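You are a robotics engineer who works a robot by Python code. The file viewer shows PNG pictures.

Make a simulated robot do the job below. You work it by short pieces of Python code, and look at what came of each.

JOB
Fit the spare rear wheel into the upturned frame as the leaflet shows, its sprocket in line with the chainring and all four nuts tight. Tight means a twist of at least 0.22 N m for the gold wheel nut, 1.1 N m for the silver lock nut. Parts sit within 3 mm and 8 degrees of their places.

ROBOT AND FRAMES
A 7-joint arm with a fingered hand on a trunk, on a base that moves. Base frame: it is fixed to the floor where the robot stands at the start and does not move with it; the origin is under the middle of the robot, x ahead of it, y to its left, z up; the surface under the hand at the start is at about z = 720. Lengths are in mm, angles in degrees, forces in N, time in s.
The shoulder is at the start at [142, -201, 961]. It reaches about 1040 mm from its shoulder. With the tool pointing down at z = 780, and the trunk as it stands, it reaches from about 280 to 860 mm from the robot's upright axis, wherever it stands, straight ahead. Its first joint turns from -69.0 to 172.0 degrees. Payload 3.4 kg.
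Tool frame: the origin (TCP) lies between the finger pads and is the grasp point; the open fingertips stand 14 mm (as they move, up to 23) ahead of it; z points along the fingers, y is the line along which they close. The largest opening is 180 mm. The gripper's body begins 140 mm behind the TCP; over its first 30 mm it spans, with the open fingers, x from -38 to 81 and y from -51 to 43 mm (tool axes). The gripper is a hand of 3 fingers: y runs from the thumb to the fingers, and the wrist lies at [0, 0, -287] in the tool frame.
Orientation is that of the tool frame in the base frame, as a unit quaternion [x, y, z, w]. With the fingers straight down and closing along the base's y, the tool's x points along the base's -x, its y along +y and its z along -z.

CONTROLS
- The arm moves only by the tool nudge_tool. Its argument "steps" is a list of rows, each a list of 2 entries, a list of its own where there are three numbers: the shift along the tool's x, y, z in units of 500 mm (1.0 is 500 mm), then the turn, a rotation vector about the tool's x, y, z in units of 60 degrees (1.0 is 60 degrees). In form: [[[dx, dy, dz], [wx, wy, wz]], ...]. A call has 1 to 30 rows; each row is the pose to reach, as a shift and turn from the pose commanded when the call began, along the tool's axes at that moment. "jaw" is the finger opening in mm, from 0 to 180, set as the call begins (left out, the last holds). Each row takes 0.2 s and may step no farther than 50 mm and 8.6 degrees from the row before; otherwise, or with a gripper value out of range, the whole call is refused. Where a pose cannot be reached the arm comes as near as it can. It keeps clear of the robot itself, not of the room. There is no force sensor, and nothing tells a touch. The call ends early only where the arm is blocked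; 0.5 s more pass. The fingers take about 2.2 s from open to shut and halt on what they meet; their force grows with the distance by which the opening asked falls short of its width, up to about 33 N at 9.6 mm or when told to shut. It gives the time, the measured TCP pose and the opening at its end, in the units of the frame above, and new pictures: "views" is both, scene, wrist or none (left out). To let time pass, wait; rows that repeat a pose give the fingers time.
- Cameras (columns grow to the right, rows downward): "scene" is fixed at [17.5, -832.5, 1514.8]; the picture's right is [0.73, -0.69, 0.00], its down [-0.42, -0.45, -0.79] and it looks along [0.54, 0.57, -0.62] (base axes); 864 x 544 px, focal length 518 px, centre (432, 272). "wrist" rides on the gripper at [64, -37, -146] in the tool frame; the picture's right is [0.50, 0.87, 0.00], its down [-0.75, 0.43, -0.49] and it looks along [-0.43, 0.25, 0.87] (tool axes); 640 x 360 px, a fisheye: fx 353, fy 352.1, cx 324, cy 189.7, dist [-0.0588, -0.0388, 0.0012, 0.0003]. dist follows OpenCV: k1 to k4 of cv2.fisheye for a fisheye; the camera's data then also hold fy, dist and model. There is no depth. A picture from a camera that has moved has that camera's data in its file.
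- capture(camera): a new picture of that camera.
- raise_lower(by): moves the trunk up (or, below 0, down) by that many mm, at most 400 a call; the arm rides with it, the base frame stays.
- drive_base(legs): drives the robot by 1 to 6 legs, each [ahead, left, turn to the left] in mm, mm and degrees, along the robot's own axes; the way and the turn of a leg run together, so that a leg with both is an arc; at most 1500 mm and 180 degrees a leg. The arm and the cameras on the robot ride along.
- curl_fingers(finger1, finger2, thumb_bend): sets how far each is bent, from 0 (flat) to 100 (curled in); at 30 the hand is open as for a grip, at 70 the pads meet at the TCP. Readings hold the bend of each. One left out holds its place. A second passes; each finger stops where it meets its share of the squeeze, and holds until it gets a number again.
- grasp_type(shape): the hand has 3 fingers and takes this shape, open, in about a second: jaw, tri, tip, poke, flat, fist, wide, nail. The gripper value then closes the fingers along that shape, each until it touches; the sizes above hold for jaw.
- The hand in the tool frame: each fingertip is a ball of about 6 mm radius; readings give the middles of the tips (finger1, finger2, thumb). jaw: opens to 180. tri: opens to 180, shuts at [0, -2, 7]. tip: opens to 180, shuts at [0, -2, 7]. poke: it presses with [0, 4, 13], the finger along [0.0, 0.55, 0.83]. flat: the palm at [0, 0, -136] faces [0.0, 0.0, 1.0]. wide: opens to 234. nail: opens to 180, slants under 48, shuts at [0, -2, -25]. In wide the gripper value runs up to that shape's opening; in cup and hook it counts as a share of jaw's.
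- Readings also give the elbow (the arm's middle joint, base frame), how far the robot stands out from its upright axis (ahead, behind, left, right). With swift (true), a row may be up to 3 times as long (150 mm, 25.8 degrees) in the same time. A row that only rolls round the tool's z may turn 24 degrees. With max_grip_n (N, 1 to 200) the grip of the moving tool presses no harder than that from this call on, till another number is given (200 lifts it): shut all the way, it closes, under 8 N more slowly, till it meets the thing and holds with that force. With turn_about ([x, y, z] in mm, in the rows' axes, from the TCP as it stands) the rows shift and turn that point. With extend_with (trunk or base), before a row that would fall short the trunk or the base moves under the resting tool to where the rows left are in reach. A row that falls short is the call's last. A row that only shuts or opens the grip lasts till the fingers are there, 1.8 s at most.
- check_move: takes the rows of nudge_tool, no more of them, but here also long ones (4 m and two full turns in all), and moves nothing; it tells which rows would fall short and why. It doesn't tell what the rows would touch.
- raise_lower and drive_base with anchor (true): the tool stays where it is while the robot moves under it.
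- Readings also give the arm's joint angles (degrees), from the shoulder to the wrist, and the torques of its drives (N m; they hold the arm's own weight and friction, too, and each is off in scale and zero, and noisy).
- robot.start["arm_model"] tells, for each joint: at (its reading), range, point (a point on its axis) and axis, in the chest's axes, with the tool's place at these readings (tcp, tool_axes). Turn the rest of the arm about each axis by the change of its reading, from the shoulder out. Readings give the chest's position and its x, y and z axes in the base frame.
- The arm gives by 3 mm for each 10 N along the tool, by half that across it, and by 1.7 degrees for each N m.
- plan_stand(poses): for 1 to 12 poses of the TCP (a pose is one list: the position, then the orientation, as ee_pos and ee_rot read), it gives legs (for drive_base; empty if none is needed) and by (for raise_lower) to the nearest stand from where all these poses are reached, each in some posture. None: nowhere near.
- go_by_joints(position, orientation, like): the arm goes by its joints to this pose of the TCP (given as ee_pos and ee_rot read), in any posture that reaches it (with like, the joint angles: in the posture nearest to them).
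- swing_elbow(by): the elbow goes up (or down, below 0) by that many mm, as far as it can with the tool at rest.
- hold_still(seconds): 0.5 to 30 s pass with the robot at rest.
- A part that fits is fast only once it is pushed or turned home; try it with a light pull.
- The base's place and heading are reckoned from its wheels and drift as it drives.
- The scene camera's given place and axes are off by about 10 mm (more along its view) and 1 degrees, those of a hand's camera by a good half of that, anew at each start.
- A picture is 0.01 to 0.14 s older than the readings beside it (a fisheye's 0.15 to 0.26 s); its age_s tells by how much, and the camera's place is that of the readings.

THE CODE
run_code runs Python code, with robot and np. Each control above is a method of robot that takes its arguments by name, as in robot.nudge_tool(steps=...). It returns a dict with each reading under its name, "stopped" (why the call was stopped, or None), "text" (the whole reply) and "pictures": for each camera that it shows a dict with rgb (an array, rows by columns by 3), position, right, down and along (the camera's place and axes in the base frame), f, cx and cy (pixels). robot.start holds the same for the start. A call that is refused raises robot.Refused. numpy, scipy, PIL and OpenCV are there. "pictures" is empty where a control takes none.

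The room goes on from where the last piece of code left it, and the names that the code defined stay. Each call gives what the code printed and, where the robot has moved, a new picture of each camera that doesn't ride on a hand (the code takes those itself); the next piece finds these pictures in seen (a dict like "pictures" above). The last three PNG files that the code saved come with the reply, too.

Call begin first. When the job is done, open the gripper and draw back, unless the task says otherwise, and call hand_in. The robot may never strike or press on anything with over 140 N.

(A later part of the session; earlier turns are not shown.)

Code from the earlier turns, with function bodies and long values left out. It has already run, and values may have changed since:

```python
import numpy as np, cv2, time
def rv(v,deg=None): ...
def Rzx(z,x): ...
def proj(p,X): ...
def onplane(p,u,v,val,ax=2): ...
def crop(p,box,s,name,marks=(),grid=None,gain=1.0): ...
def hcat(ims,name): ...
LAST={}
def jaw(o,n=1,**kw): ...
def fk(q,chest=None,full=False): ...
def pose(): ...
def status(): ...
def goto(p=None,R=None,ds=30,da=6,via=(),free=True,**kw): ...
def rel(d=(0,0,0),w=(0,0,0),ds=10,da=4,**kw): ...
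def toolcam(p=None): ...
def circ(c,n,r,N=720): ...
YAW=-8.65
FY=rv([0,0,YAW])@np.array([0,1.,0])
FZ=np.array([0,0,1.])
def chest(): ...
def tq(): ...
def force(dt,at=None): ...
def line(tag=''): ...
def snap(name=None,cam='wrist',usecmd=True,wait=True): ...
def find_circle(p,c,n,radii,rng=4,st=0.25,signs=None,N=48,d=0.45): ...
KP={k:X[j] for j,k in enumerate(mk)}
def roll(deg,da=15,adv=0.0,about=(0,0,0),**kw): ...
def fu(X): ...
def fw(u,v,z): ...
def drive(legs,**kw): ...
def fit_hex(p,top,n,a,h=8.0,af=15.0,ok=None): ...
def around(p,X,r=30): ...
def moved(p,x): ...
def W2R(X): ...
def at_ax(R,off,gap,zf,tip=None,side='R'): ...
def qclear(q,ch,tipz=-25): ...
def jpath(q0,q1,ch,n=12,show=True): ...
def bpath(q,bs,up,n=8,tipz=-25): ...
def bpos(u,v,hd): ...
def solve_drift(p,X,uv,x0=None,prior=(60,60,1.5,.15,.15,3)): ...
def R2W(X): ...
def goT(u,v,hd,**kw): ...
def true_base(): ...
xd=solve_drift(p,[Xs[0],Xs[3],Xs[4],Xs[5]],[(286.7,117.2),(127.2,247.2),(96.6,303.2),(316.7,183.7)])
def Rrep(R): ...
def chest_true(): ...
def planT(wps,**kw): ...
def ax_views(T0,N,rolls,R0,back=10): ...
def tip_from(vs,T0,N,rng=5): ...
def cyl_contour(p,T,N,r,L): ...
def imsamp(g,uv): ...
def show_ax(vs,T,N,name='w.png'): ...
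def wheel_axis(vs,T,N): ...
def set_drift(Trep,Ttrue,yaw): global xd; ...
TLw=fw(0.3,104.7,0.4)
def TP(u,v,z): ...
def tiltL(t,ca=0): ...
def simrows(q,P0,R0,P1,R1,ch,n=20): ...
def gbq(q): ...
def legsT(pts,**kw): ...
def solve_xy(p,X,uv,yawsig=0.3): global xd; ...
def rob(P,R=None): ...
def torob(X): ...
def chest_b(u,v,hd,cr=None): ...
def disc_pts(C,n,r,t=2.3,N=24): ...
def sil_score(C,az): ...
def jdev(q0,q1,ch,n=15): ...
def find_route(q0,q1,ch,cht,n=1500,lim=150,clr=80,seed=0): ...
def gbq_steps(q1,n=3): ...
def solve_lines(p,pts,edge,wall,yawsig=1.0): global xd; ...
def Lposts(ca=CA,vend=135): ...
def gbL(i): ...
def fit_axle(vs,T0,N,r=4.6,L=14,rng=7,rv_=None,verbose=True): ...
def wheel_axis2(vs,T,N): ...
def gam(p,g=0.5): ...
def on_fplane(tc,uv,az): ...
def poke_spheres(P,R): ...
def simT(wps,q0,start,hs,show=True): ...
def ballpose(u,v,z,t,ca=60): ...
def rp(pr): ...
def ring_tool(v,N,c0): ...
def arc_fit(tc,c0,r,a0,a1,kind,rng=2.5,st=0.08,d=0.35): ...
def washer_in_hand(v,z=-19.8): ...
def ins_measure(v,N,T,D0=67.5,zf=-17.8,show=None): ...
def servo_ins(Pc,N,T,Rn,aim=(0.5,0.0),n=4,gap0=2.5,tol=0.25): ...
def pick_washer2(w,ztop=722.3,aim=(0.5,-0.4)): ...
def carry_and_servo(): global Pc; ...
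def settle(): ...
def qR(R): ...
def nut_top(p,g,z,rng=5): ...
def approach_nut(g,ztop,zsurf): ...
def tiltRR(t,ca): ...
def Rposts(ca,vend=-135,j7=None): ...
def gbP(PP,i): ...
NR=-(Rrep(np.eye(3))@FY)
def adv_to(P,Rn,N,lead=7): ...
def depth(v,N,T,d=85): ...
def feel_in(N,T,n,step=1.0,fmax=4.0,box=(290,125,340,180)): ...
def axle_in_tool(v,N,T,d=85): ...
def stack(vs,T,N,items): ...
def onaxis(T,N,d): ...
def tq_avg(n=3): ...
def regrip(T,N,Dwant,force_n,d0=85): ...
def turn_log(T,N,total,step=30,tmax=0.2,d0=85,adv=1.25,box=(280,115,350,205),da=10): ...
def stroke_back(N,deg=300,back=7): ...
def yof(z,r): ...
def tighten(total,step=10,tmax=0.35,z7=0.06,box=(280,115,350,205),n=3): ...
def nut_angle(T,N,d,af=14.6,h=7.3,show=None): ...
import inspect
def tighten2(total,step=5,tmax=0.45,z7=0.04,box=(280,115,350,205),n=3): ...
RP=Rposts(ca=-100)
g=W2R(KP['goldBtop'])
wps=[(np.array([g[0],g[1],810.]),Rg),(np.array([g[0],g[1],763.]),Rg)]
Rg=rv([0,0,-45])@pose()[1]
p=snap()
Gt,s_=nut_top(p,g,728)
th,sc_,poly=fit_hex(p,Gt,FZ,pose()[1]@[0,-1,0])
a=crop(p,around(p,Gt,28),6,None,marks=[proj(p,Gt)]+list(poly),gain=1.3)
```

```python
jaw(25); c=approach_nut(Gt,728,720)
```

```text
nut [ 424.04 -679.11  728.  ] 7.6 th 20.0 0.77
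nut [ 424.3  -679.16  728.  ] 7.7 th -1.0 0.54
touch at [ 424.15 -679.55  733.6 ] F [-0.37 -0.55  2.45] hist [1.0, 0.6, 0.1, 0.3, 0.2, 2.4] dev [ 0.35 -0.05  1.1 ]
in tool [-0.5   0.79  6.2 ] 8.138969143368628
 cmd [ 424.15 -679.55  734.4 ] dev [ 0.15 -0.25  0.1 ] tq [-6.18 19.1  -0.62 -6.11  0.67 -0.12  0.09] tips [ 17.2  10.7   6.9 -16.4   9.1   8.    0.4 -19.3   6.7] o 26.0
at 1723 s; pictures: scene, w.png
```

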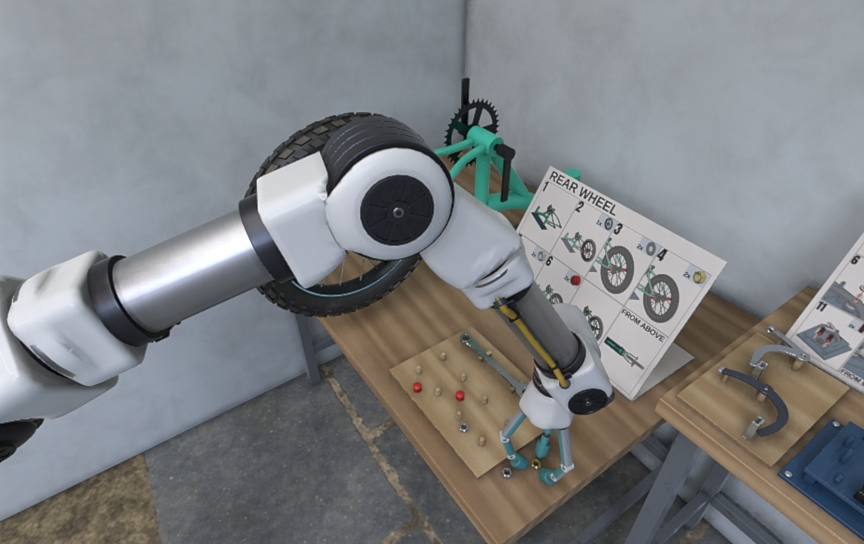

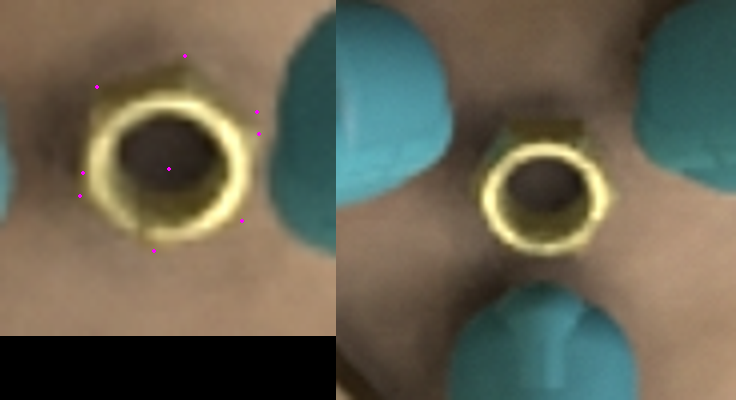

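```python
jaw(0,1,max_grip_n=6); line(); p0_=snap()
rel([0,0,8],ds=4); rel([0,0,25],ds=8); p=snap(); line()
c,s_=find_circle(toolcam(p),np.array([0,0,6.2]),[0,0,1],[5.3,7.2],rng=3,signs=[-1,1]); print('in tool',c,s_)
hcat([crop(p0_,(262,105,362,205),4,None,gain=1.3),crop(p,(262,105,362,205),4,None,gain=1.3)],'w.png')
```

```text
cmd [ 424.15 -679.55  734.4 ] dev [ 0.05 -0.25 -0.  ] tq [-5.89 19.26 -0.5  -5.8   0.68 -0.14  0.02] tips [ 10.8   6.8   7.   -9.4   5.1   7.3  -0.2 -11.5   7.1] o 12.5
 cmd [ 424.15 -679.55  767.4 ] dev [ 0.35 -0.45 -0.6 ] tq [-5.86 20.01 -0.58 -6.46  0.72 -0.07  0.02] tips [ 10.8   6.8   7.   -9.4   5.1   7.3  -0.2 -11.5   7.1] o 12.6
in tool [0.22 0.66 6.2 ] 4.761931691628787
at 1727 s; pictures: scene, w.png
```

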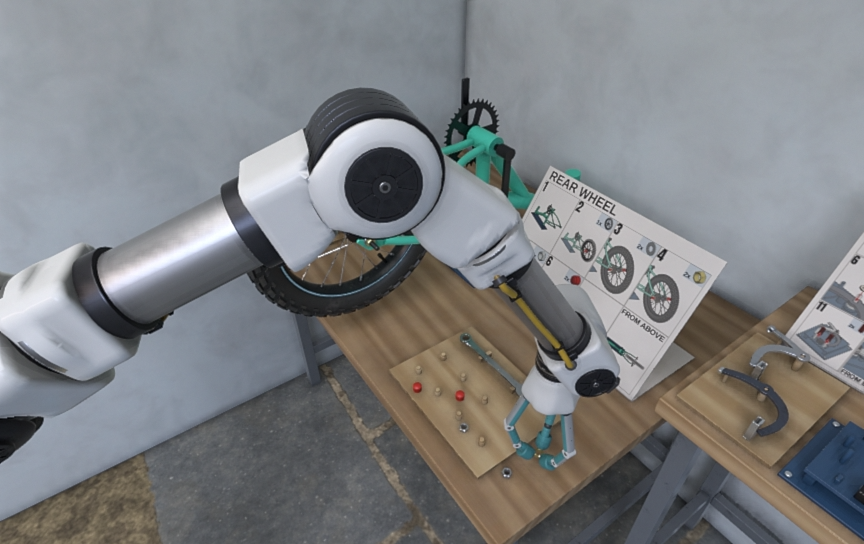

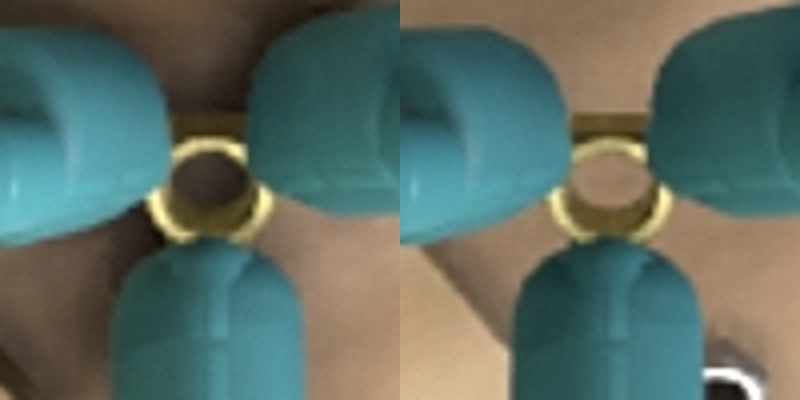

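```python
NOG=np.array([0.2,0.7])
rel([0,0,60],ds=15); goto(TP(10,-300,828),RP[0][2],ds=25,da=6); status()
QT=np.array([-8,134,-92,115,41,23,-70.]); Pq,Rq_=fk(QT,chest())[:2]; print(np.round(fu(R2W(Pq))),Pq,Rq_[:,2]); 
d=jpath(np.array(LAST['joint angles']),QT,chest_true(),n=6,show=False); print({k:round(v[0]) for k,v in d.items()}); print(true_base())
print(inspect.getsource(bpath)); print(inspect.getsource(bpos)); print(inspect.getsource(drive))
```

```text
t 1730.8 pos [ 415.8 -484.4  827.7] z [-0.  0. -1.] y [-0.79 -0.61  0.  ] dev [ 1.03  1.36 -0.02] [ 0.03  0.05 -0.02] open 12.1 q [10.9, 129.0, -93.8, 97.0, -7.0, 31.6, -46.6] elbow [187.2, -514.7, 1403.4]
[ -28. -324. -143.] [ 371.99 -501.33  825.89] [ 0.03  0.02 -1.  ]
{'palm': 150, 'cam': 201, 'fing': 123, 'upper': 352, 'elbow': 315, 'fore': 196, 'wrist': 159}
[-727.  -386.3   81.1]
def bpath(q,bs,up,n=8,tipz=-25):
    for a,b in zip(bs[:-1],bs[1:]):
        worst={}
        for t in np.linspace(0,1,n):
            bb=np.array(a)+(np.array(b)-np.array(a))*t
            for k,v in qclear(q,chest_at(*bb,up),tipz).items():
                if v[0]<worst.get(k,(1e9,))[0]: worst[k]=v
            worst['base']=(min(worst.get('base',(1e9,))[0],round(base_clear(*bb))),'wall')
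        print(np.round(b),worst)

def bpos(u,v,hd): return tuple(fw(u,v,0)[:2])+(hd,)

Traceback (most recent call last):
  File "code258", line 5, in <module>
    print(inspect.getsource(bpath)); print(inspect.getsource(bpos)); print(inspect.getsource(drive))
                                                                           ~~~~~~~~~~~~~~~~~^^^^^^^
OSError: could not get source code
at 1731 s; pictures: scene
```

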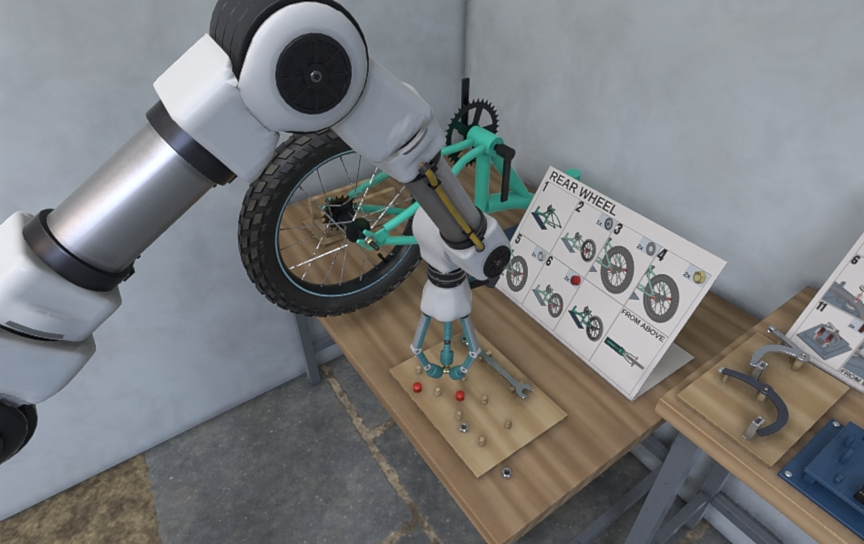

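```python
gbq(QT); tb=true_base(); up_=LAST['trunk travel left (down, up)'][1]
bpath(np.array(LAST['joint angles']),[bpos(tb[0],tb[1],tb[2]),bpos(-1085,tb[1],tb[2]),bpos(-1085,175,tb[2]),bpos(-740,175,tb[2])],up_)
r=legsT([(-1085,tb[1]),(-1085,175)]); print(r['stopped']); line()
settle(); p=snap(); crop(p,(0,0,640,360),2,'w.png')
```

```text
t 1732.6 pos [ 372.7 -501.5  825.6] z [ 0.03  0.01 -1.  ] y [-0.95 -0.31 -0.03] dev [ 0.71 -0.17 -0.29] [-0.18 -0.2   0.02] open 12.2 q [-4.7, 134.5, -93.7, 115.7, 38.0, 21.6, -68.5] elbow [180.9, -445.6, 1432.0]
[-660. -344.   81.] {'palm': (178, 'wheel'), 'cam': (235, 'wheel'), 'fing': (127, 'table'), 'upper': (357, 'wheel'), 'elbow': (322, 'wheel'), 'fore': (219, 'wheel'), 'wrist': (186, 'wheel'), 'base': (676, 'wall')}
[-576.  211.   81.] {'palm': (135, 'wheel'), 'cam': (96, 'wheel'), 'fing': (97, 'wheel'), 'upper': (230, 'wall'), 'elbow': (186, 'wall'), 'fore': (162, 'wheel'), 'wrist': (135, 'wheel'), 'base': (115, 'wall')}
[-235.  159.   81.] {'palm': (94, 'wheel'), 'cam': (69, 'wheel'), 'fing': (75, 'wheel'), 'upper': (230, 'wall'), 'elbow': (186, 'wall'), 'fore': (151, 'wheel'), 'wrist': (114, 'wheel'), 'base': (115, 'wall')}
base [-568.3, 214.7, 78.4] None
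true base [-1098.2   178.2    81.9]
None
 cmd [130.52 138.42 826.87] dev [ 0.28 -1.12  0.33] tq [ 1.64 19.19 -1.88 -4.68  0.57 -0.12  0.  ] tips [ 11.9   4.9   7.   -9.7   6.    7.6  -0.2 -11.5   7.1] o 12.0
settle dev [ 0.03  0.27 -2.62]
at 1742 s; pictures: scene, w.png
```

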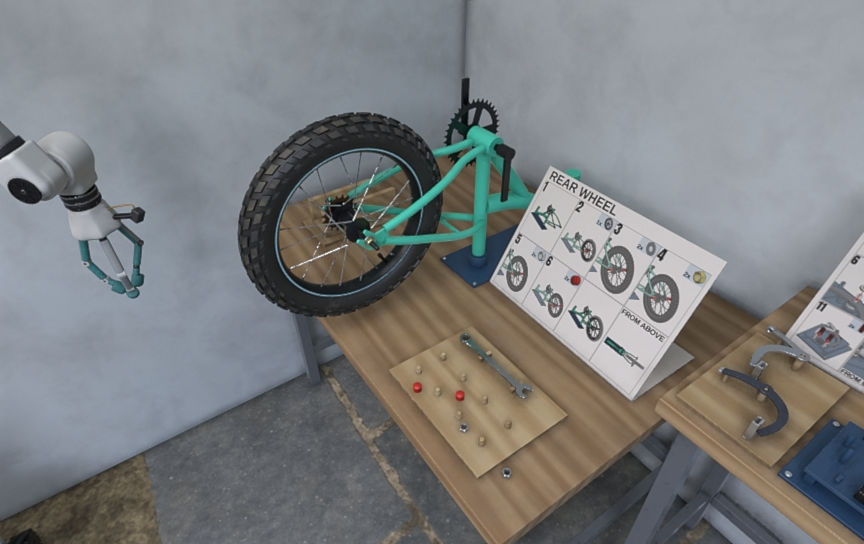

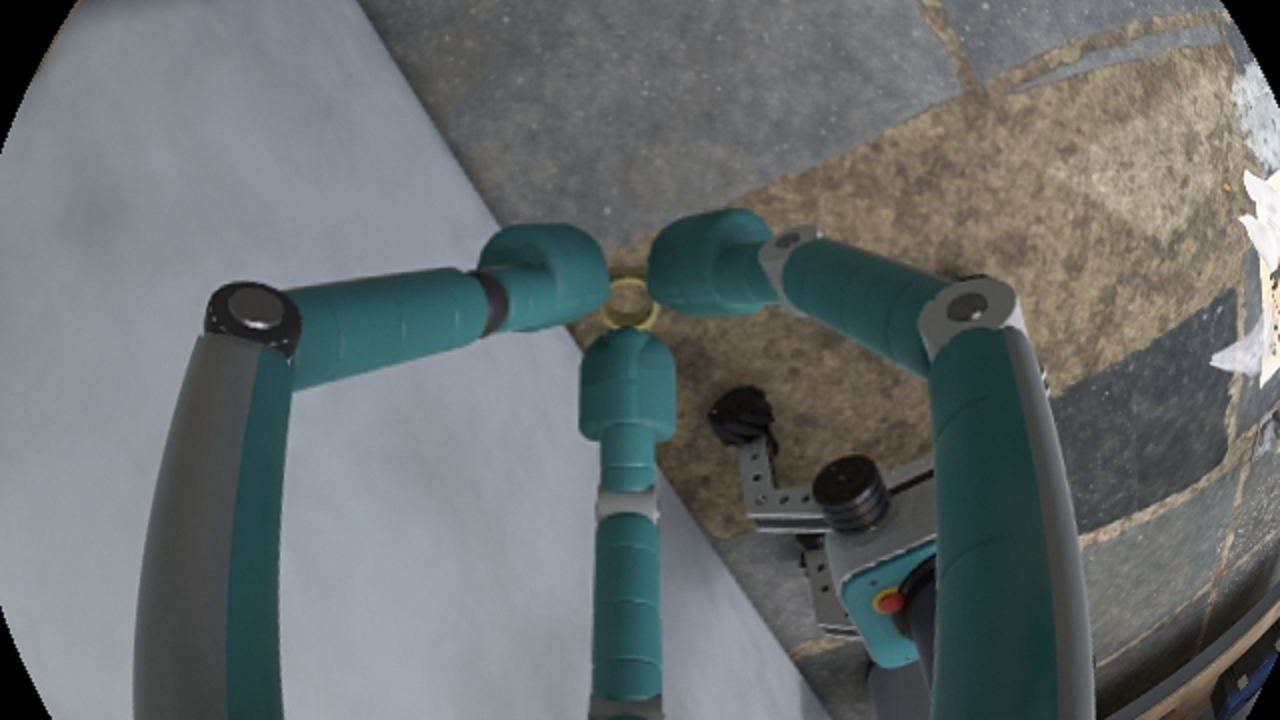

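```python
r=legsT([(-710,178)]); print(r['stopped']); settle(); p=snap(); 
pm=moved(p,xd)
ed=[proj(pm,fw(-75.5,v_,720-969.6)) for v_ in range(0,560,40)]+[proj(pm,fw(u_,563,-969.6)) for u_ in range(-800,0,100)]+[proj(pm,TLw),proj(pm,KP['Llo'])]
crop(p,(0,0,640,360),2,'w.png',marks=[e for e in ed if 0<e[0]<640 and 0<e[1]<360]); status()
```

```text
base [-189.3, 130.3, 78.3] None
true base [-709.   168.6   81.7]
None
settle dev [ 1.64 -0.46 -3.97]
t 1747.9 pos [504.2  50.1 848.8] z [ 0.03  0.02 -1.  ] y [-0.95 -0.32 -0.03] dev [-0.47 -0.05 -0.34] [0.03 0.03 0.05] open 12.1 q [-6.0, 137.8, -94.2, 116.2, 36.8, 24.9, -67.2] elbow [300.3, 112.2, 1449.3]
at 1748 s; pictures: scene, w.png
```

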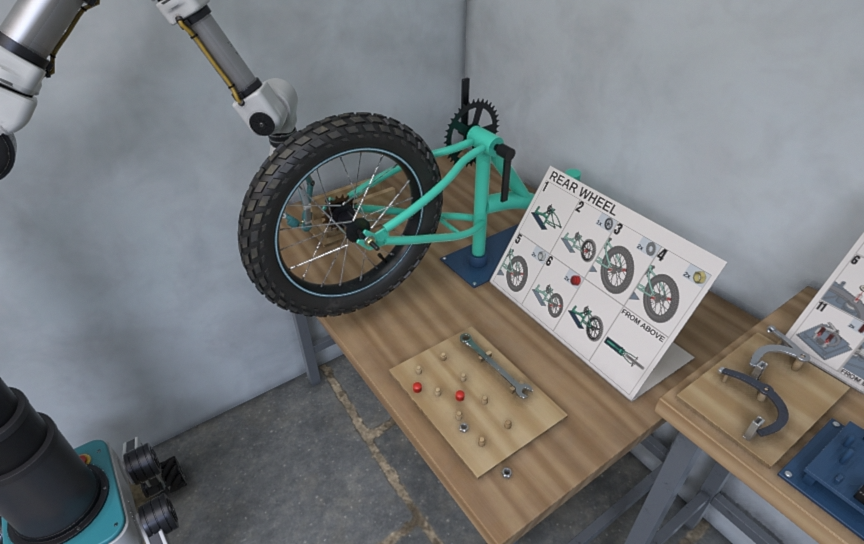

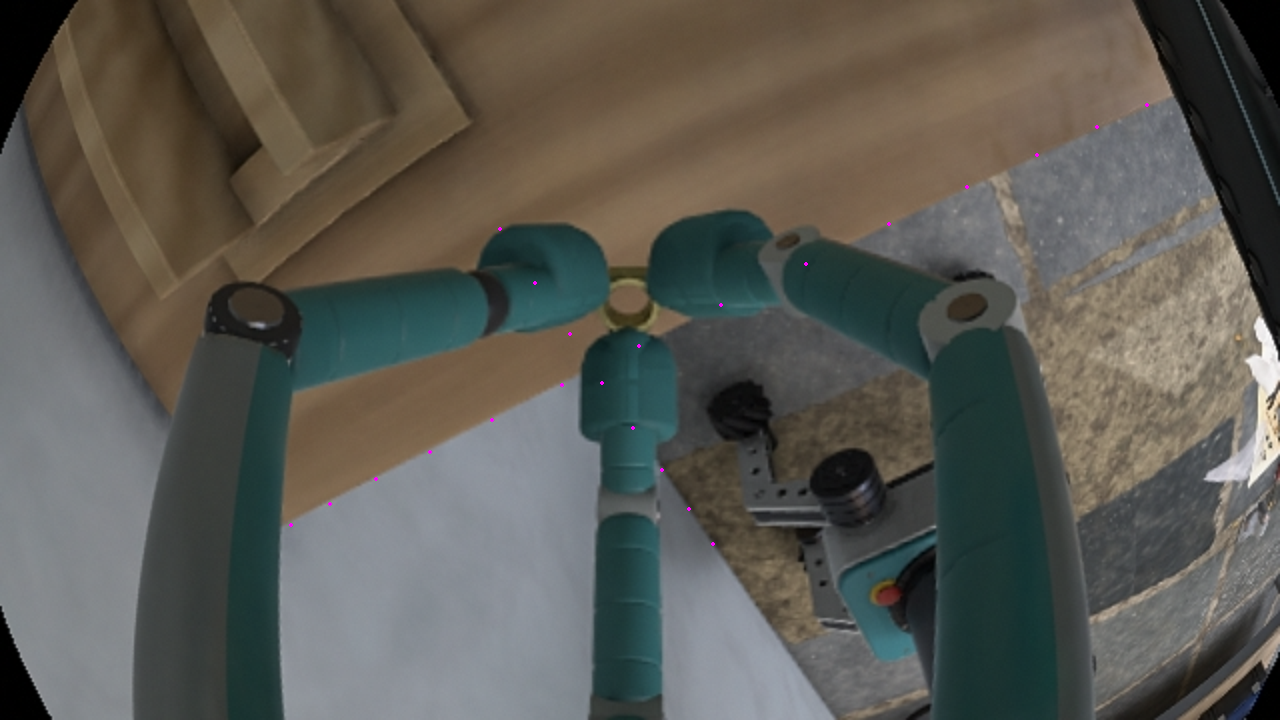

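```python
print(np.round(fu(onplane(pm,235,61,728)),1),np.round(fu(onplane(pm,235,61,735)),1))
LP=Lposts(ca=-60,vend=152); print([np.round(x[0]) for x in LP])
q=np.array(LAST['joint angles'])
for i in range(4):
    d=jpath(q,LP[i][0],chest_true(),n=6,show=False); print(i,{k:(round(v[0]),v[1]) for k,v in d.items()}); q=LP[i][0]
```

```text
[  43.9  286.5 -241.6] [  43.7  284.4 -234.6]
[array([-12., 130., -91., 113.,  44.,  24., -72.]), array([-12., 136., -81., 101., -23.,  38.,  -5.]), array([-18., 129., -63.,  89., -55.,  71.,  23.]), array([-37., 114., -37.,  73., -79., 108.,  28.])]
0 {'palm': (77, 'wheel'), 'cam': (80, 'wheel'), 'fing': (48, 'stand'), 'upper': (213, 'wall'), 'elbow': (170, 'wall'), 'fore': (121, 'wheel'), 'wrist': (100, 'wheel')}
1 {'palm': (77, 'wheel'), 'cam': (80, 'wheel'), 'fing': (34, 'wheel'), 'upper': (198, 'wall'), 'elbow': (154, 'wall'), 'fore': (121, 'wheel'), 'wrist': (100, 'wheel')}
2 {'palm': (96, 'wall'), 'cam': (121, 'wheel'), 'fing': (34, 'wheel'), 'upper': (178, 'wall'), 'elbow': (134, 'wall'), 'fore': (96, 'wall'), 'wrist': (77, 'wall')}
3 {'palm': (56, 'wall'), 'cam': (164, 'wheel'), 'fing': (48, 'wheel'), 'upper': (160, 'wall'), 'elbow': (118, 'wall'), 'fore': (57, 'wall'), 'wrist': (52, 'wall')}
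at 1748 s; pictures: none, as the robot has not moved
```

```python
LP=Lposts(ca=-60,vend=145)
for i in range(4): gbL(i)
v=snap(); ATL=W2R(TLw); NL=rv(xd[3:]).T@FY
crop(v,(0,0,640,360),2,'w.png',marks=[proj(v,ATL),proj(v,ATL-NL*29.5)]+list(proj(v,circ(ATL-NL*85.5,NL,154.6,60)))); line()
```

```text
t 1749.0 pos [505.9  38.5 799.7] z [ 0.  0. -1.] y [-0.95 -0.31 -0.  ] dev [-1.03  0.43 -0.03] [ 0.25 -0.04 -0.02] open 12.1 q [-8.4, 130.6, -92.5, 113.3, 41.9, 22.6, -70.9] elbow [331.4, 110.9, 1410.5]
t 1751.2 pos [490.7  13.7 864.8] z [-0.09 -0.39 -0.91] y [-0.94 -0.26  0.21] dev [-0.77 -0.08  0.07] [ 0.15  0.18 -0.17] open 12.4 q [-10.8, 136.2, -82.1, 102.2, -23.4, 37.5, -4.7] elbow [311.4, 140.4, 1433.3]
t 1752.9 pos [488.2 -25.6 924.6] z [-0.17 -0.8  -0.57] y [-0.91 -0.1   0.41] dev [ 0.27  0.77 -0.13] [-0.05 -0.17 -0.15] open 12.4 q [-16.3, 130.1, -64.4, 90.4, -55.7, 70.8, 23.1] elbow [341.0, 152.2, 1394.8]
t 1754.6 pos [498.4 -49.  969.4] z [-0.21 -0.98  0.  ] y [-0.85  0.18  0.5 ] dev [0.02 0.08 0.07] [-0.02  0.2   0.04] open 12.4 q [-38.9, 117.6, -41.7, 75.6, -73.6, 102.4, 28.1] elbow [383.3, 179.4, 1286.2]
 cmd [498.38 -49.08 969.33] dev [-0.28  0.38 -0.03] tq [ 7.92 16.88 -0.62 -5.5  -0.07  0.56  0.09] tips [  9.7   5.9   6.8 -10.8   4.7   7.   -0.1 -12.4   7.2] o 12.3
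at 1755 s; pictures: scene, w.png
```

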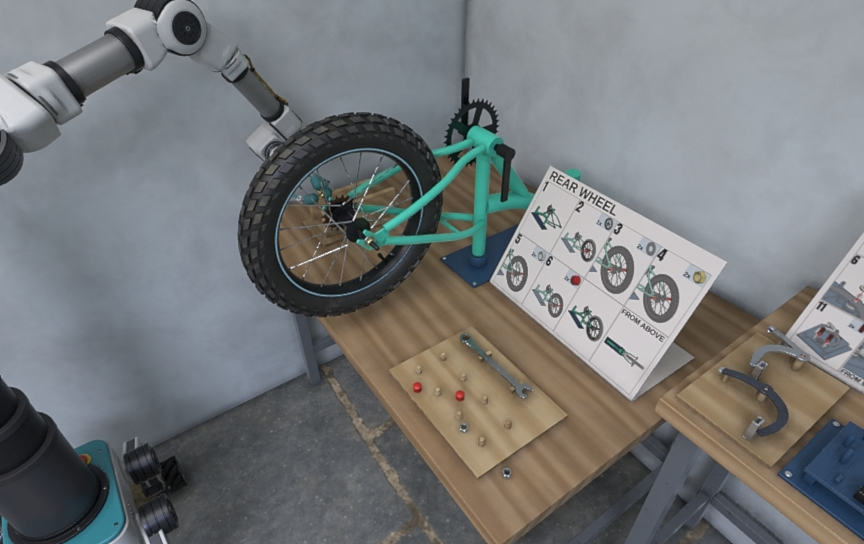

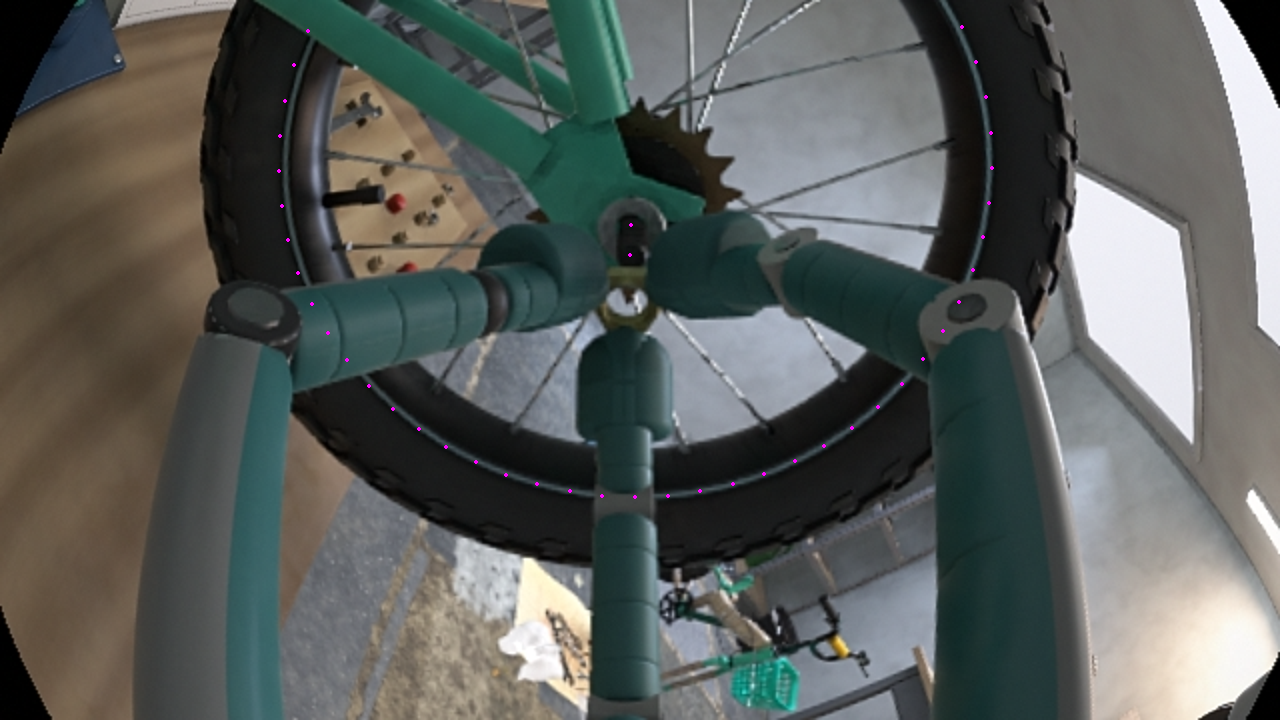

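```python
vs=[snap()]
for d in (60,-150,-75):
    roll(d,da=18); vs.append(snap())
ATL=fit_axle(vs,ATL,NL,rng=6); NL2,yw=wheel_axis2(vs,ATL,NL); print(NL,NL2)
for v in vs: print(np.round(ring_tool(v,NL2,ATL-NL2*87)[0],2), np.round(v['R'].T@(ATL-v['P']),2))
show_ax(vs,ATL,NL2); status()
```

```text
axle tip [487.25 -94.56 969.53] moved [-1.99 -6.39 -0.2 ] score 6.13
axis yaw -12.53 pitch -0.1 dist 83.0 res 0.81
[0.21 0.98 0.  ] [ 0.22  0.98 -0.  ]
[ -1.36   1.58 130.06] [-0.4   1.21 47.04]
[  1.38   1.71 130.46] [ 0.81  1.33 47.03]
[ -2.32  -0.35 130.67] [-1.46 -0.7  47.37]
[  0.23  -2.31 130.72] [ 0.25 -1.4  47.53]
t 1762.0 pos [498.6 -48.7 969.9] z [-0.21 -0.98  0.  ] y [ 0.95 -0.2  -0.26] dev [0.22 0.38 0.57] [-0.11 -0.19  0.01] open 13.6 q [-39.3, 117.3, -41.2, 75.2, -73.7, 102.7, -136.5] elbow [383.5, 176.7, 1284.8]
at 1762 s; pictures: scene, w.png
```

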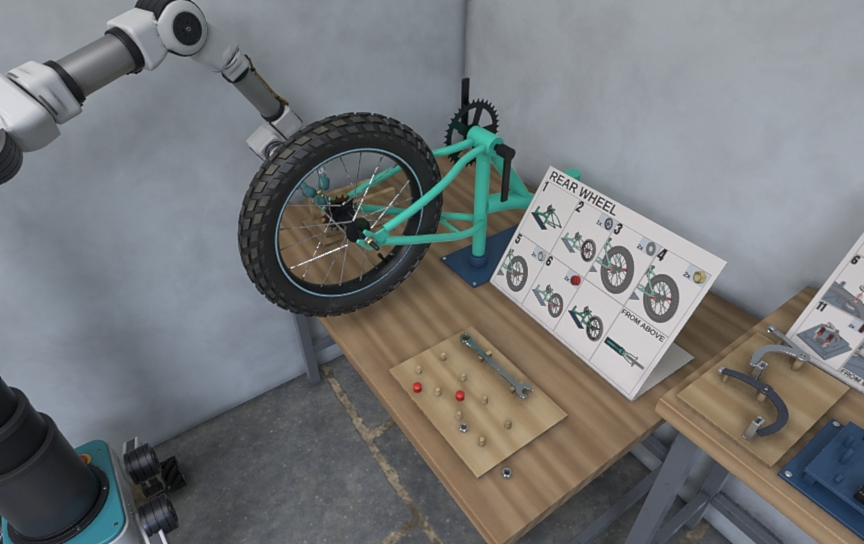

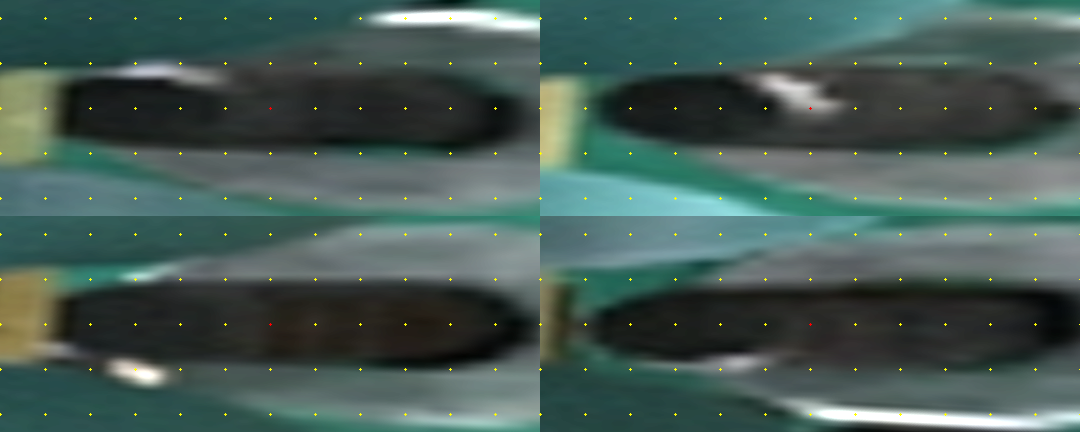

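```python
NL=NL2; ATL=ATL+NL*2.5; set_drift(ATL,TLw,YAW-yw)
hcat([crop(gam(v,0.7),(275,105,355,195),4,None) for v in vs],'w.png'); line()
for v in vs: print(find_circle(toolcam(v),np.array([0,0,6.2]),[0,0,1],[5.3,7.2],rng=3,signs=[-1,1]))
```

```text
xd [ 1.1  69.38  0.47  0.    0.    3.88]
 cmd [498.38 -49.08 969.33] dev [0.22 0.38 0.57] tq [ 7.69 15.84 -0.17 -5.09 -0.14  0.65  0.08] tips [ 11.3   6.    6.6  -8.6   5.1   6.8  -0.1 -11.4   5.6] o 13.6
(array([-0.98,  2.2 ,  6.2 ]), np.float64(3.2802561681780413))
(array([2.57, 2.5 , 6.2 ]), np.float64(3.063584283373304))
(array([-0.64,  2.25,  6.2 ]), np.float64(2.5697740590907303))
(array([-2.02, -0.06,  6.2 ]), np.float64(3.0771576535037757))
at 1762 s; pictures: w.png
```

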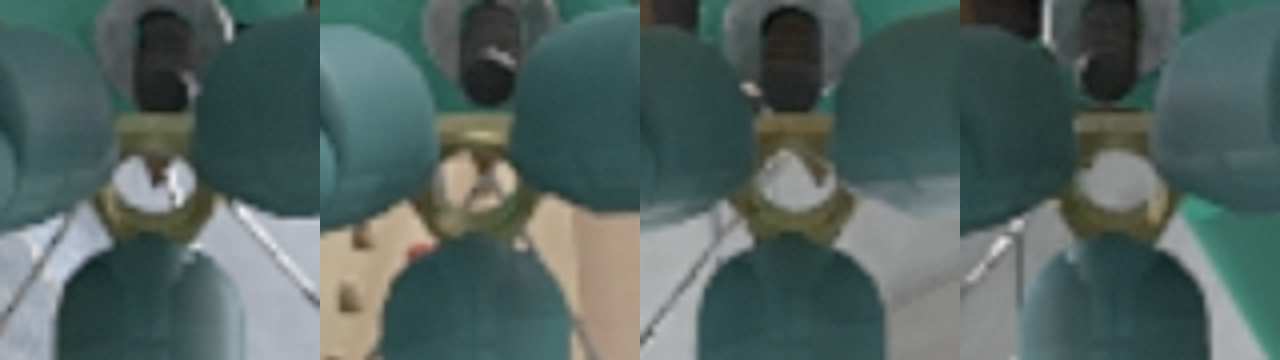

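```python
R=pose()[1]; Rn=Rzx(-NL,R[:,0]); NOG=np.array([0.0,0.7])
P=at_ax(Rn,NOG,4,14,tip=ATL); adv_to(P,Rn,NL,lead=10); v=snap(); D=depth(v,NL,ATL,86); print('D',D, 'tip in tool',np.round(v['R'].T@(ATL-v['P']),2)); line()
tc=toolcam(v); crop(gam(v,0.7),(285,105,345,175),10,'w.png',marks=[proj(tc,np.array([0,0.7,z])) for z in (6.7,14,25,35,45)])
```

```text
D 104.09262220086885 tip in tool [ 0.1   0.78 18.21]
 cmd [491.04 -74.4  969.68] dev [-0.64  0.7   0.62] tq [ 7.25 17.25 -0.57 -5.25 -0.06  0.65  0.04] tips [ 11.3   6.    6.6  -8.5   5.6   7.1   0.6 -11.1   7.3] o 13.3
at 1764 s; pictures: scene, w.png
```

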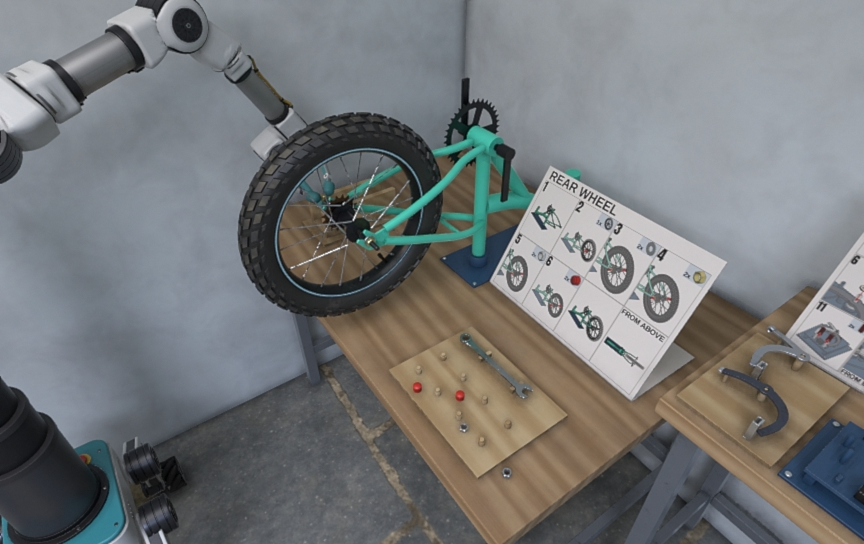

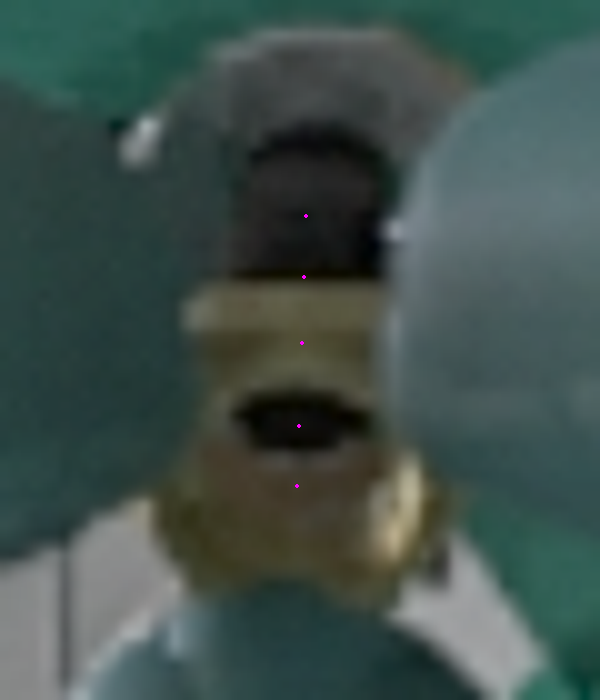

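```python
out=feel_in(NL,ATL,12,step=1.0)
```

```text
[(np.float64(102.72), np.float64(0.1)), (np.float64(102.14), np.float64(1.3)), (np.float64(101.26), np.float64(0.5)), (np.float64(100.06), np.float64(0.9)), (np.float64(99.22), np.float64(0.5)), (np.float64(98.33), np.float64(0.7)), (np.float64(97.0), np.float64(1.7)), (np.float64(96.62), np.float64(0.6)), (np.float64(95.23), np.float64(1.3)), (np.float64(94.23), np.float64(0.6)), (np.float64(93.67), np.float64(1.0)), (np.float64(92.53), np.float64(1.0))]
 cmd [488.44 -86.12 969.7 ] dev [ 0.46 -0.28  0.2 ] tq [ 7.47 17.51 -1.04 -4.51  0.    0.6   0.  ] tips [ 11.    5.4   6.9  -9.    5.3   6.1   0.6 -11.1   7.3] o 12.9
at 1776 s; pictures: scene, w.png
```

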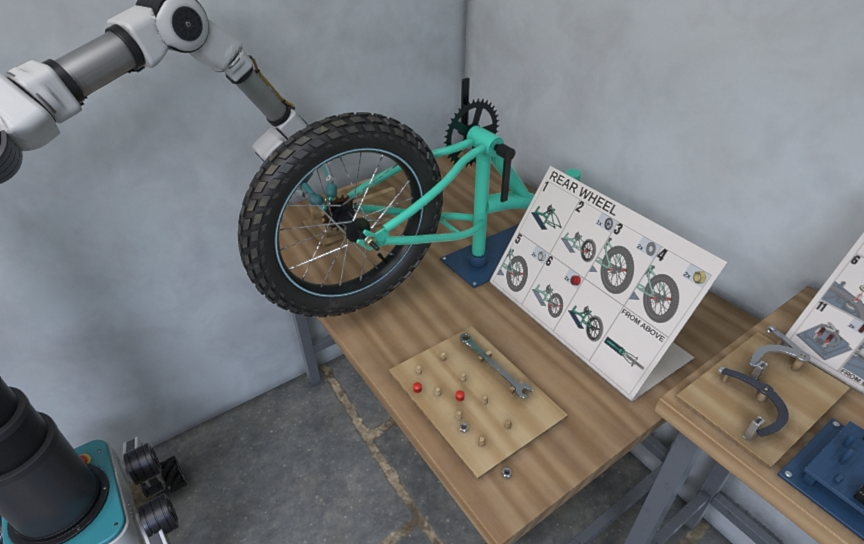

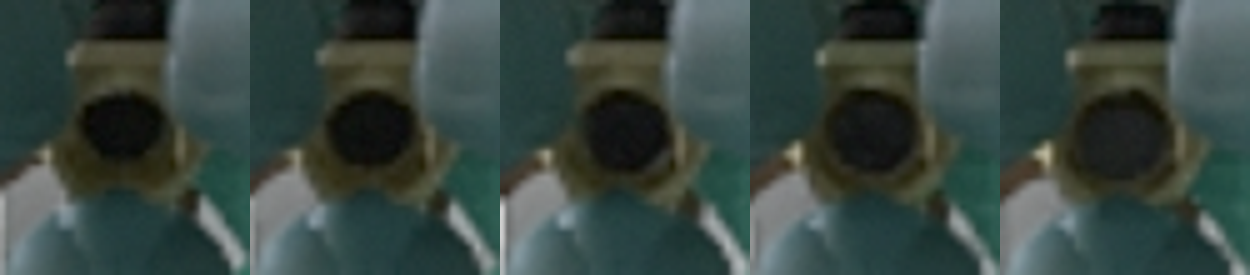

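```python
rel(-NL*11,ds=2); out=feel_in(NL,ATL,10,step=1.0,box=(285,115,345,190)); print(axle_in_tool(snap(),NL,ATL,86))
```

```text
[(np.float64(80.58), np.float64(-0.6)), (np.float64(79.35), np.float64(-0.6)), (np.float64(77.95), np.float64(-0.3)), (np.float64(76.54), np.float64(-0.5)), (np.float64(75.83), np.float64(0.2)), (np.float64(74.65), np.float64(0.2)), (np.float64(74.34), np.float64(1.7)), (np.float64(73.9), np.float64(3.4)), (np.float64(73.7), np.float64(4.8))]
 cmd [ 484.1  -105.64  969.73] dev [0.   1.94 1.77] tq [ 5.83 15.57 -2.82 -4.24 -0.24  0.29  0.02] tips [  9.5   5.5   6.4  -9.4   5.1   5.7  -0.1 -11.1   7.3] o 14.2
(array([ -0.07,   0.29, -12.65]), np.float64(4.070043731793129))
at 1787 s; pictures: scene, w.png
```

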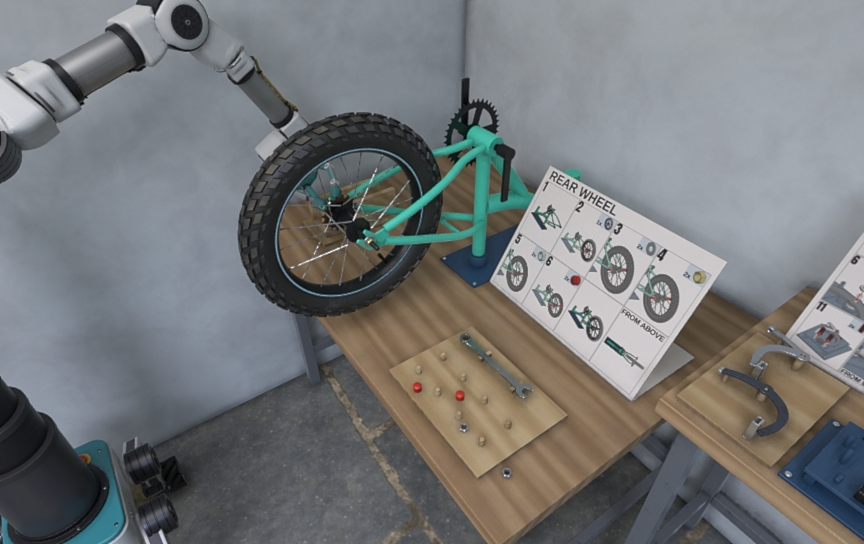

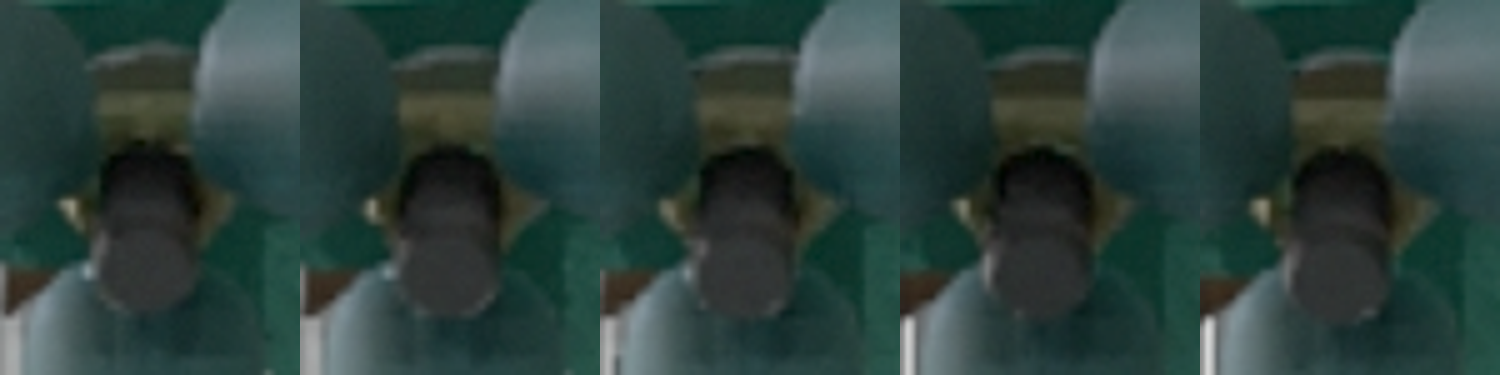

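```python
rel(NL*1.2); turn_log(ATL,NL,290,step=58,tmax=0.2); status()
```

```text
58 D 74.01 t7 0.1 F [0.1 2.5 1.1] rot [-0.1  0.2 -0.3] o 12.8 [ 10.3   6.8  -8.5   6.7   0.1 -10.8]
116 D 73.36 t7 0.11 F [ 0.8  5.1 -1.3] rot [-0.1  0.1 -0.1] o 12.8 [ 10.3   6.8  -8.2   4.3   0.5 -11.2]
174 D 72.79 t7 0.09 F [ 2.3  5.3 -1.5] rot [-0.1  0.3 -0.1] o 12.9 [ 10.3   6.8  -8.2   4.3   0.1 -12.2]
232 D 73.0 t7 0.1 F [ 2.6  5.1 -0.7] rot [ 0.2 -0.1 -0. ] o 12.8 [ 10.3   6.8  -8.2   4.3   0.1 -12.2]
290 D 72.42 t7 0.04 F [ 2.1  5.5 -0.1] rot [0.2 0.2 0.1] o 13.5 [ 10.3   6.8  -9.9   4.5   0.1 -12.2]
t 1799.7 pos [ 484.1 -104.7  968.9] z [-0.22 -0.98 -0.  ] y [ 0.08 -0.02 -1.  ] dev [-0.04  0.75 -0.83] [0.17 0.16 0.1 ] open 13.5 q [-50.5, 125.1, -52.6, 81.2, -59.8, 84.0, 149.6] elbow [372.5, 232.5, 1286.4]
at 1800 s; pictures: scene, w.png
```

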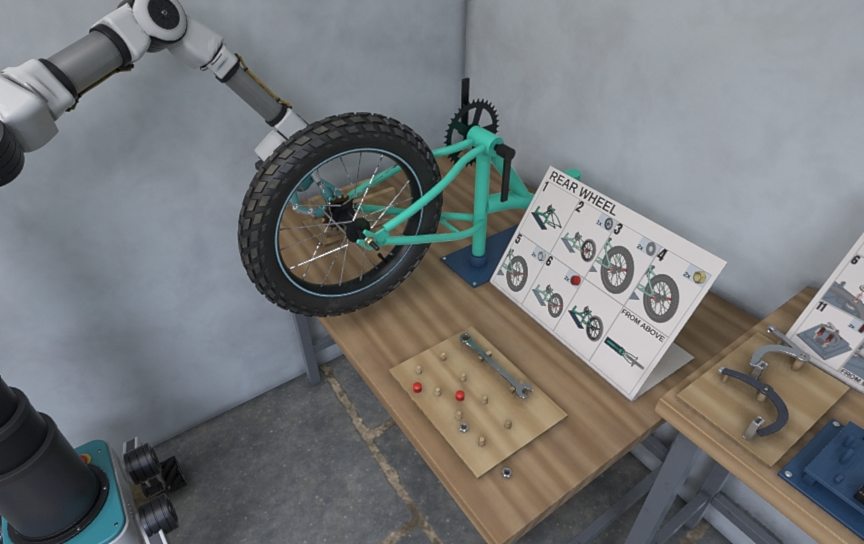

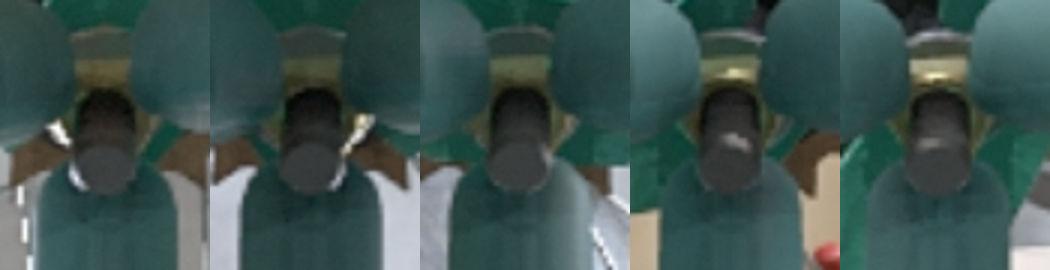

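```python
def clr(): 
    d=qclear(np.array(LAST['joint angles']),chest_true()); print({k:(round(v[0]),v[1]) for k,v in d.items()}, 'elbow',np.round(fu(R2W(np.array(LAST['elbow'])))))
clr(); t0=tq()
for i in range(4):
    rel(NL*0.8); v=snap(); print(round(depth(v,NL,ATL),2), np.round(force(tq()-t0)@NL,1))
rel(-NL*2.0); line()
```

```text
{'palm': (107, 'wheel'), 'cam': (134, 'wheel'), 'fing': (28, 'frame'), 'upper': (94, 'wall'), 'elbow': (54, 'wall'), 'fore': (84, 'wall'), 'wrist': (110, 'stand')} elbow [-183.  397.  317.]
72.48 -0.5
72.93 -0.8
73.27 -3.3
73.29 -3.2
 cmd [ 484.4  -104.28  969.73] dev [ 0.4  -0.22 -0.13] tq [ 8.53 11.43 -4.39 -3.32  0.01  0.82  0.05] tips [ 10.4   5.8   7.   -9.8   4.7   6.7   0.4 -12.    6.5] o 12.5
at 1804 s; pictures: scene
```

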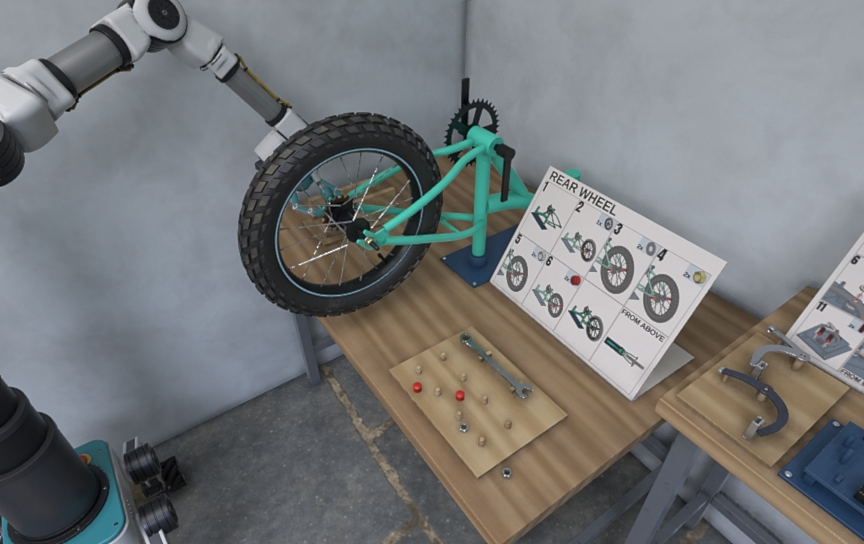

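```python
jaw(28); rel(NL*12,ds=4); clr(); roll(-240,da=22); clr(); status()
```

```text
{'palm': (110, 'wall'), 'cam': (144, 'wheel'), 'fing': (39, 'frame'), 'upper': (92, 'wall'), 'elbow': (52, 'wall'), 'fore': (79, 'wall'), 'wrist': (108, 'wall')} elbow [-182.  402.  318.]
{'palm': (109, 'wall'), 'cam': (88, 'stand'), 'fing': (39, 'frame'), 'upper': (179, 'wall'), 'elbow': (135, 'wall'), 'fore': (110, 'wall'), 'wrist': (107, 'wall')} elbow [-153.  312.  321.]
t 1809.5 pos [486.9 -93.6 969.8] z [-0.21 -0.98  0.  ] y [ 0.8  -0.17  0.58] dev [-0.1  -1.03  0.09] [-0.11 -0.12  0.19] open 28.9 q [-28.4, 114.7, -50.7, 79.0, -78.4, 101.4, -84.4] elbow [383.6, 143.5, 1289.7]
at 1810 s; pictures: scene
```

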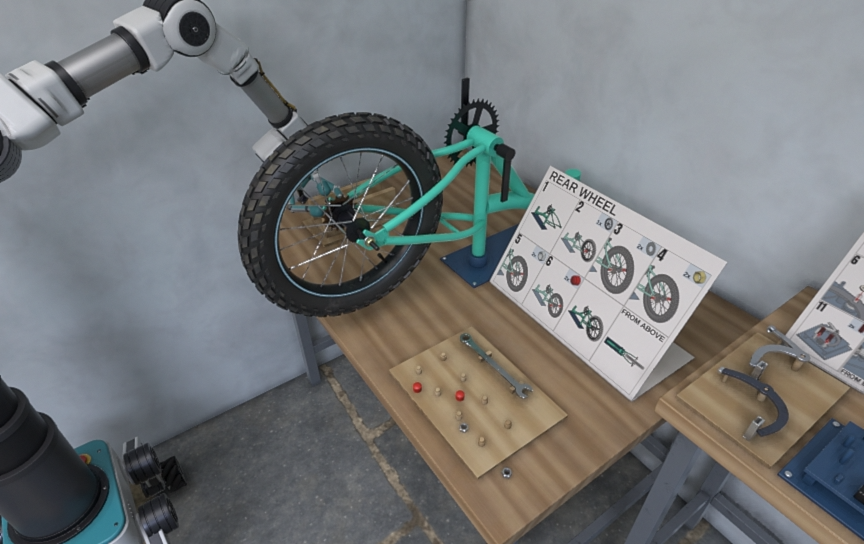

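```python
def elb_ok(lim=40):
    d=qclear(np.array(LAST['joint angles']),chest_true()); m=min(d[k][0] for k in ('upper','elbow','fore','wrist'))
    if m<lim: raise Exception('arm near %s'%d)
    return round(m)
def stroke(T,N,Dw,F,total=240,step=60,adv=1.25,tmax=0.15,z7=0.06,d0=85,ims=None):
    regrip(T,N,Dw,F,d0); done=0; log=[]
    while done<total-1:
        roll(step,da=12,adv=adv*step/360); done+=step; v=snap(); t=tq()[6]-z7; log.append((done,round(float(depth(v,N,T,d0)),1),round(float(t),2),LAST['opening'],elb_ok()))
        if ims is not None and (done>=total-1 or abs(t)>tmax): ims.append(crop(gam(v,0.7),(280,115,350,205),3,None))
        if abs(t)>tmax or LAST['opening']<10: break
    print(log); return done,log
roll(-60,da=20); ims=[]; Dn=72.9
for k in range(3):
    done,log=stroke(ATL,NL,max(69.7,Dn+0.3),6,ims=ims); Dn-=1.25*done/360
    jaw(28); rel(NL*7,ds=4); roll(-done,da=22)
    if done<240: break
th,im=nut_angle(ATL,NL,20); hcat(ims+[im.resize((270,270))],'w.png'); clr()
```

```text
regrip at depth 72.98 axle in tool [ -0.7   0.2 -12. ] 4.6
 cmd [ 485.21 -103.75  969.55] dev [ 1.09 -0.45  0.85] tq [ 5.7  20.91 -0.38 -4.82 -0.18  0.86  0.04] tips [ 10.2   6.    7.3  -9.6   5.7   6.9   0.1 -11.5   7.2] o 13.3
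[(60, 72.7, -0.04, 13.3, 111), (120, 72.7, -0.01, 13.3, 111), (180, 71.9, 0.0, 14.2, 108), (240, 72.1, 0.0, 14.5, 85)]
regrip at depth 72.43 axle in tool [ -0.6   0.1 -12.6] 4.9
 cmd [ 484.97 -104.84  969.55] dev [-1.57 -0.36  0.45] tq [ 5.67 19.24  0.65 -5.75 -0.53  0.18  0.02] tips [ 10.2   6.    6.5  -9.3   6.1   7.3   0.1 -11.8   7.6] o 11.4
[(60, 72.2, -0.03, 10.6, 113), (120, 71.7, -0.02, 10.3, 111), (180, 71.0, -0.01, 10.1, 106), (240, 71.5, -0.02, 10.4, 86)]
regrip at depth 72.05 axle in tool [ -1.    0.4 -12.9] 4.9
 cmd [ 484.82 -105.51  969.55] dev [-0.82  0.11 -0.15] tq [ 5.34 19.45  0.34 -5.86 -0.3   0.5   0.07] tips [ 10.6   5.7   6.4 -10.3   5.4   7.3   0.1 -12.3   6.7] o 10.8
[(60, 71.4, -0.06, 12.2, 113), (120, 70.6, -0.02, 12.4, 111), (180, 70.4, -0.02, 12.4, 108), (240, 70.6, -0.06, 12.0, 82)]
nut flat is -8 deg from the hand (score 6.48) J7 -144.4
{'palm': (112, 'wheel'), 'cam': (136, 'wheel'), 'fing': (34, 'frame'), 'upper': (190, 'wall'), 'elbow': (146, 'wall'), 'fore': (115, 'stand'), 'wrist': (110, 'stand')} elbow [-146.  303.  323.]
at 1866 s; pictures: scene, w.png
```

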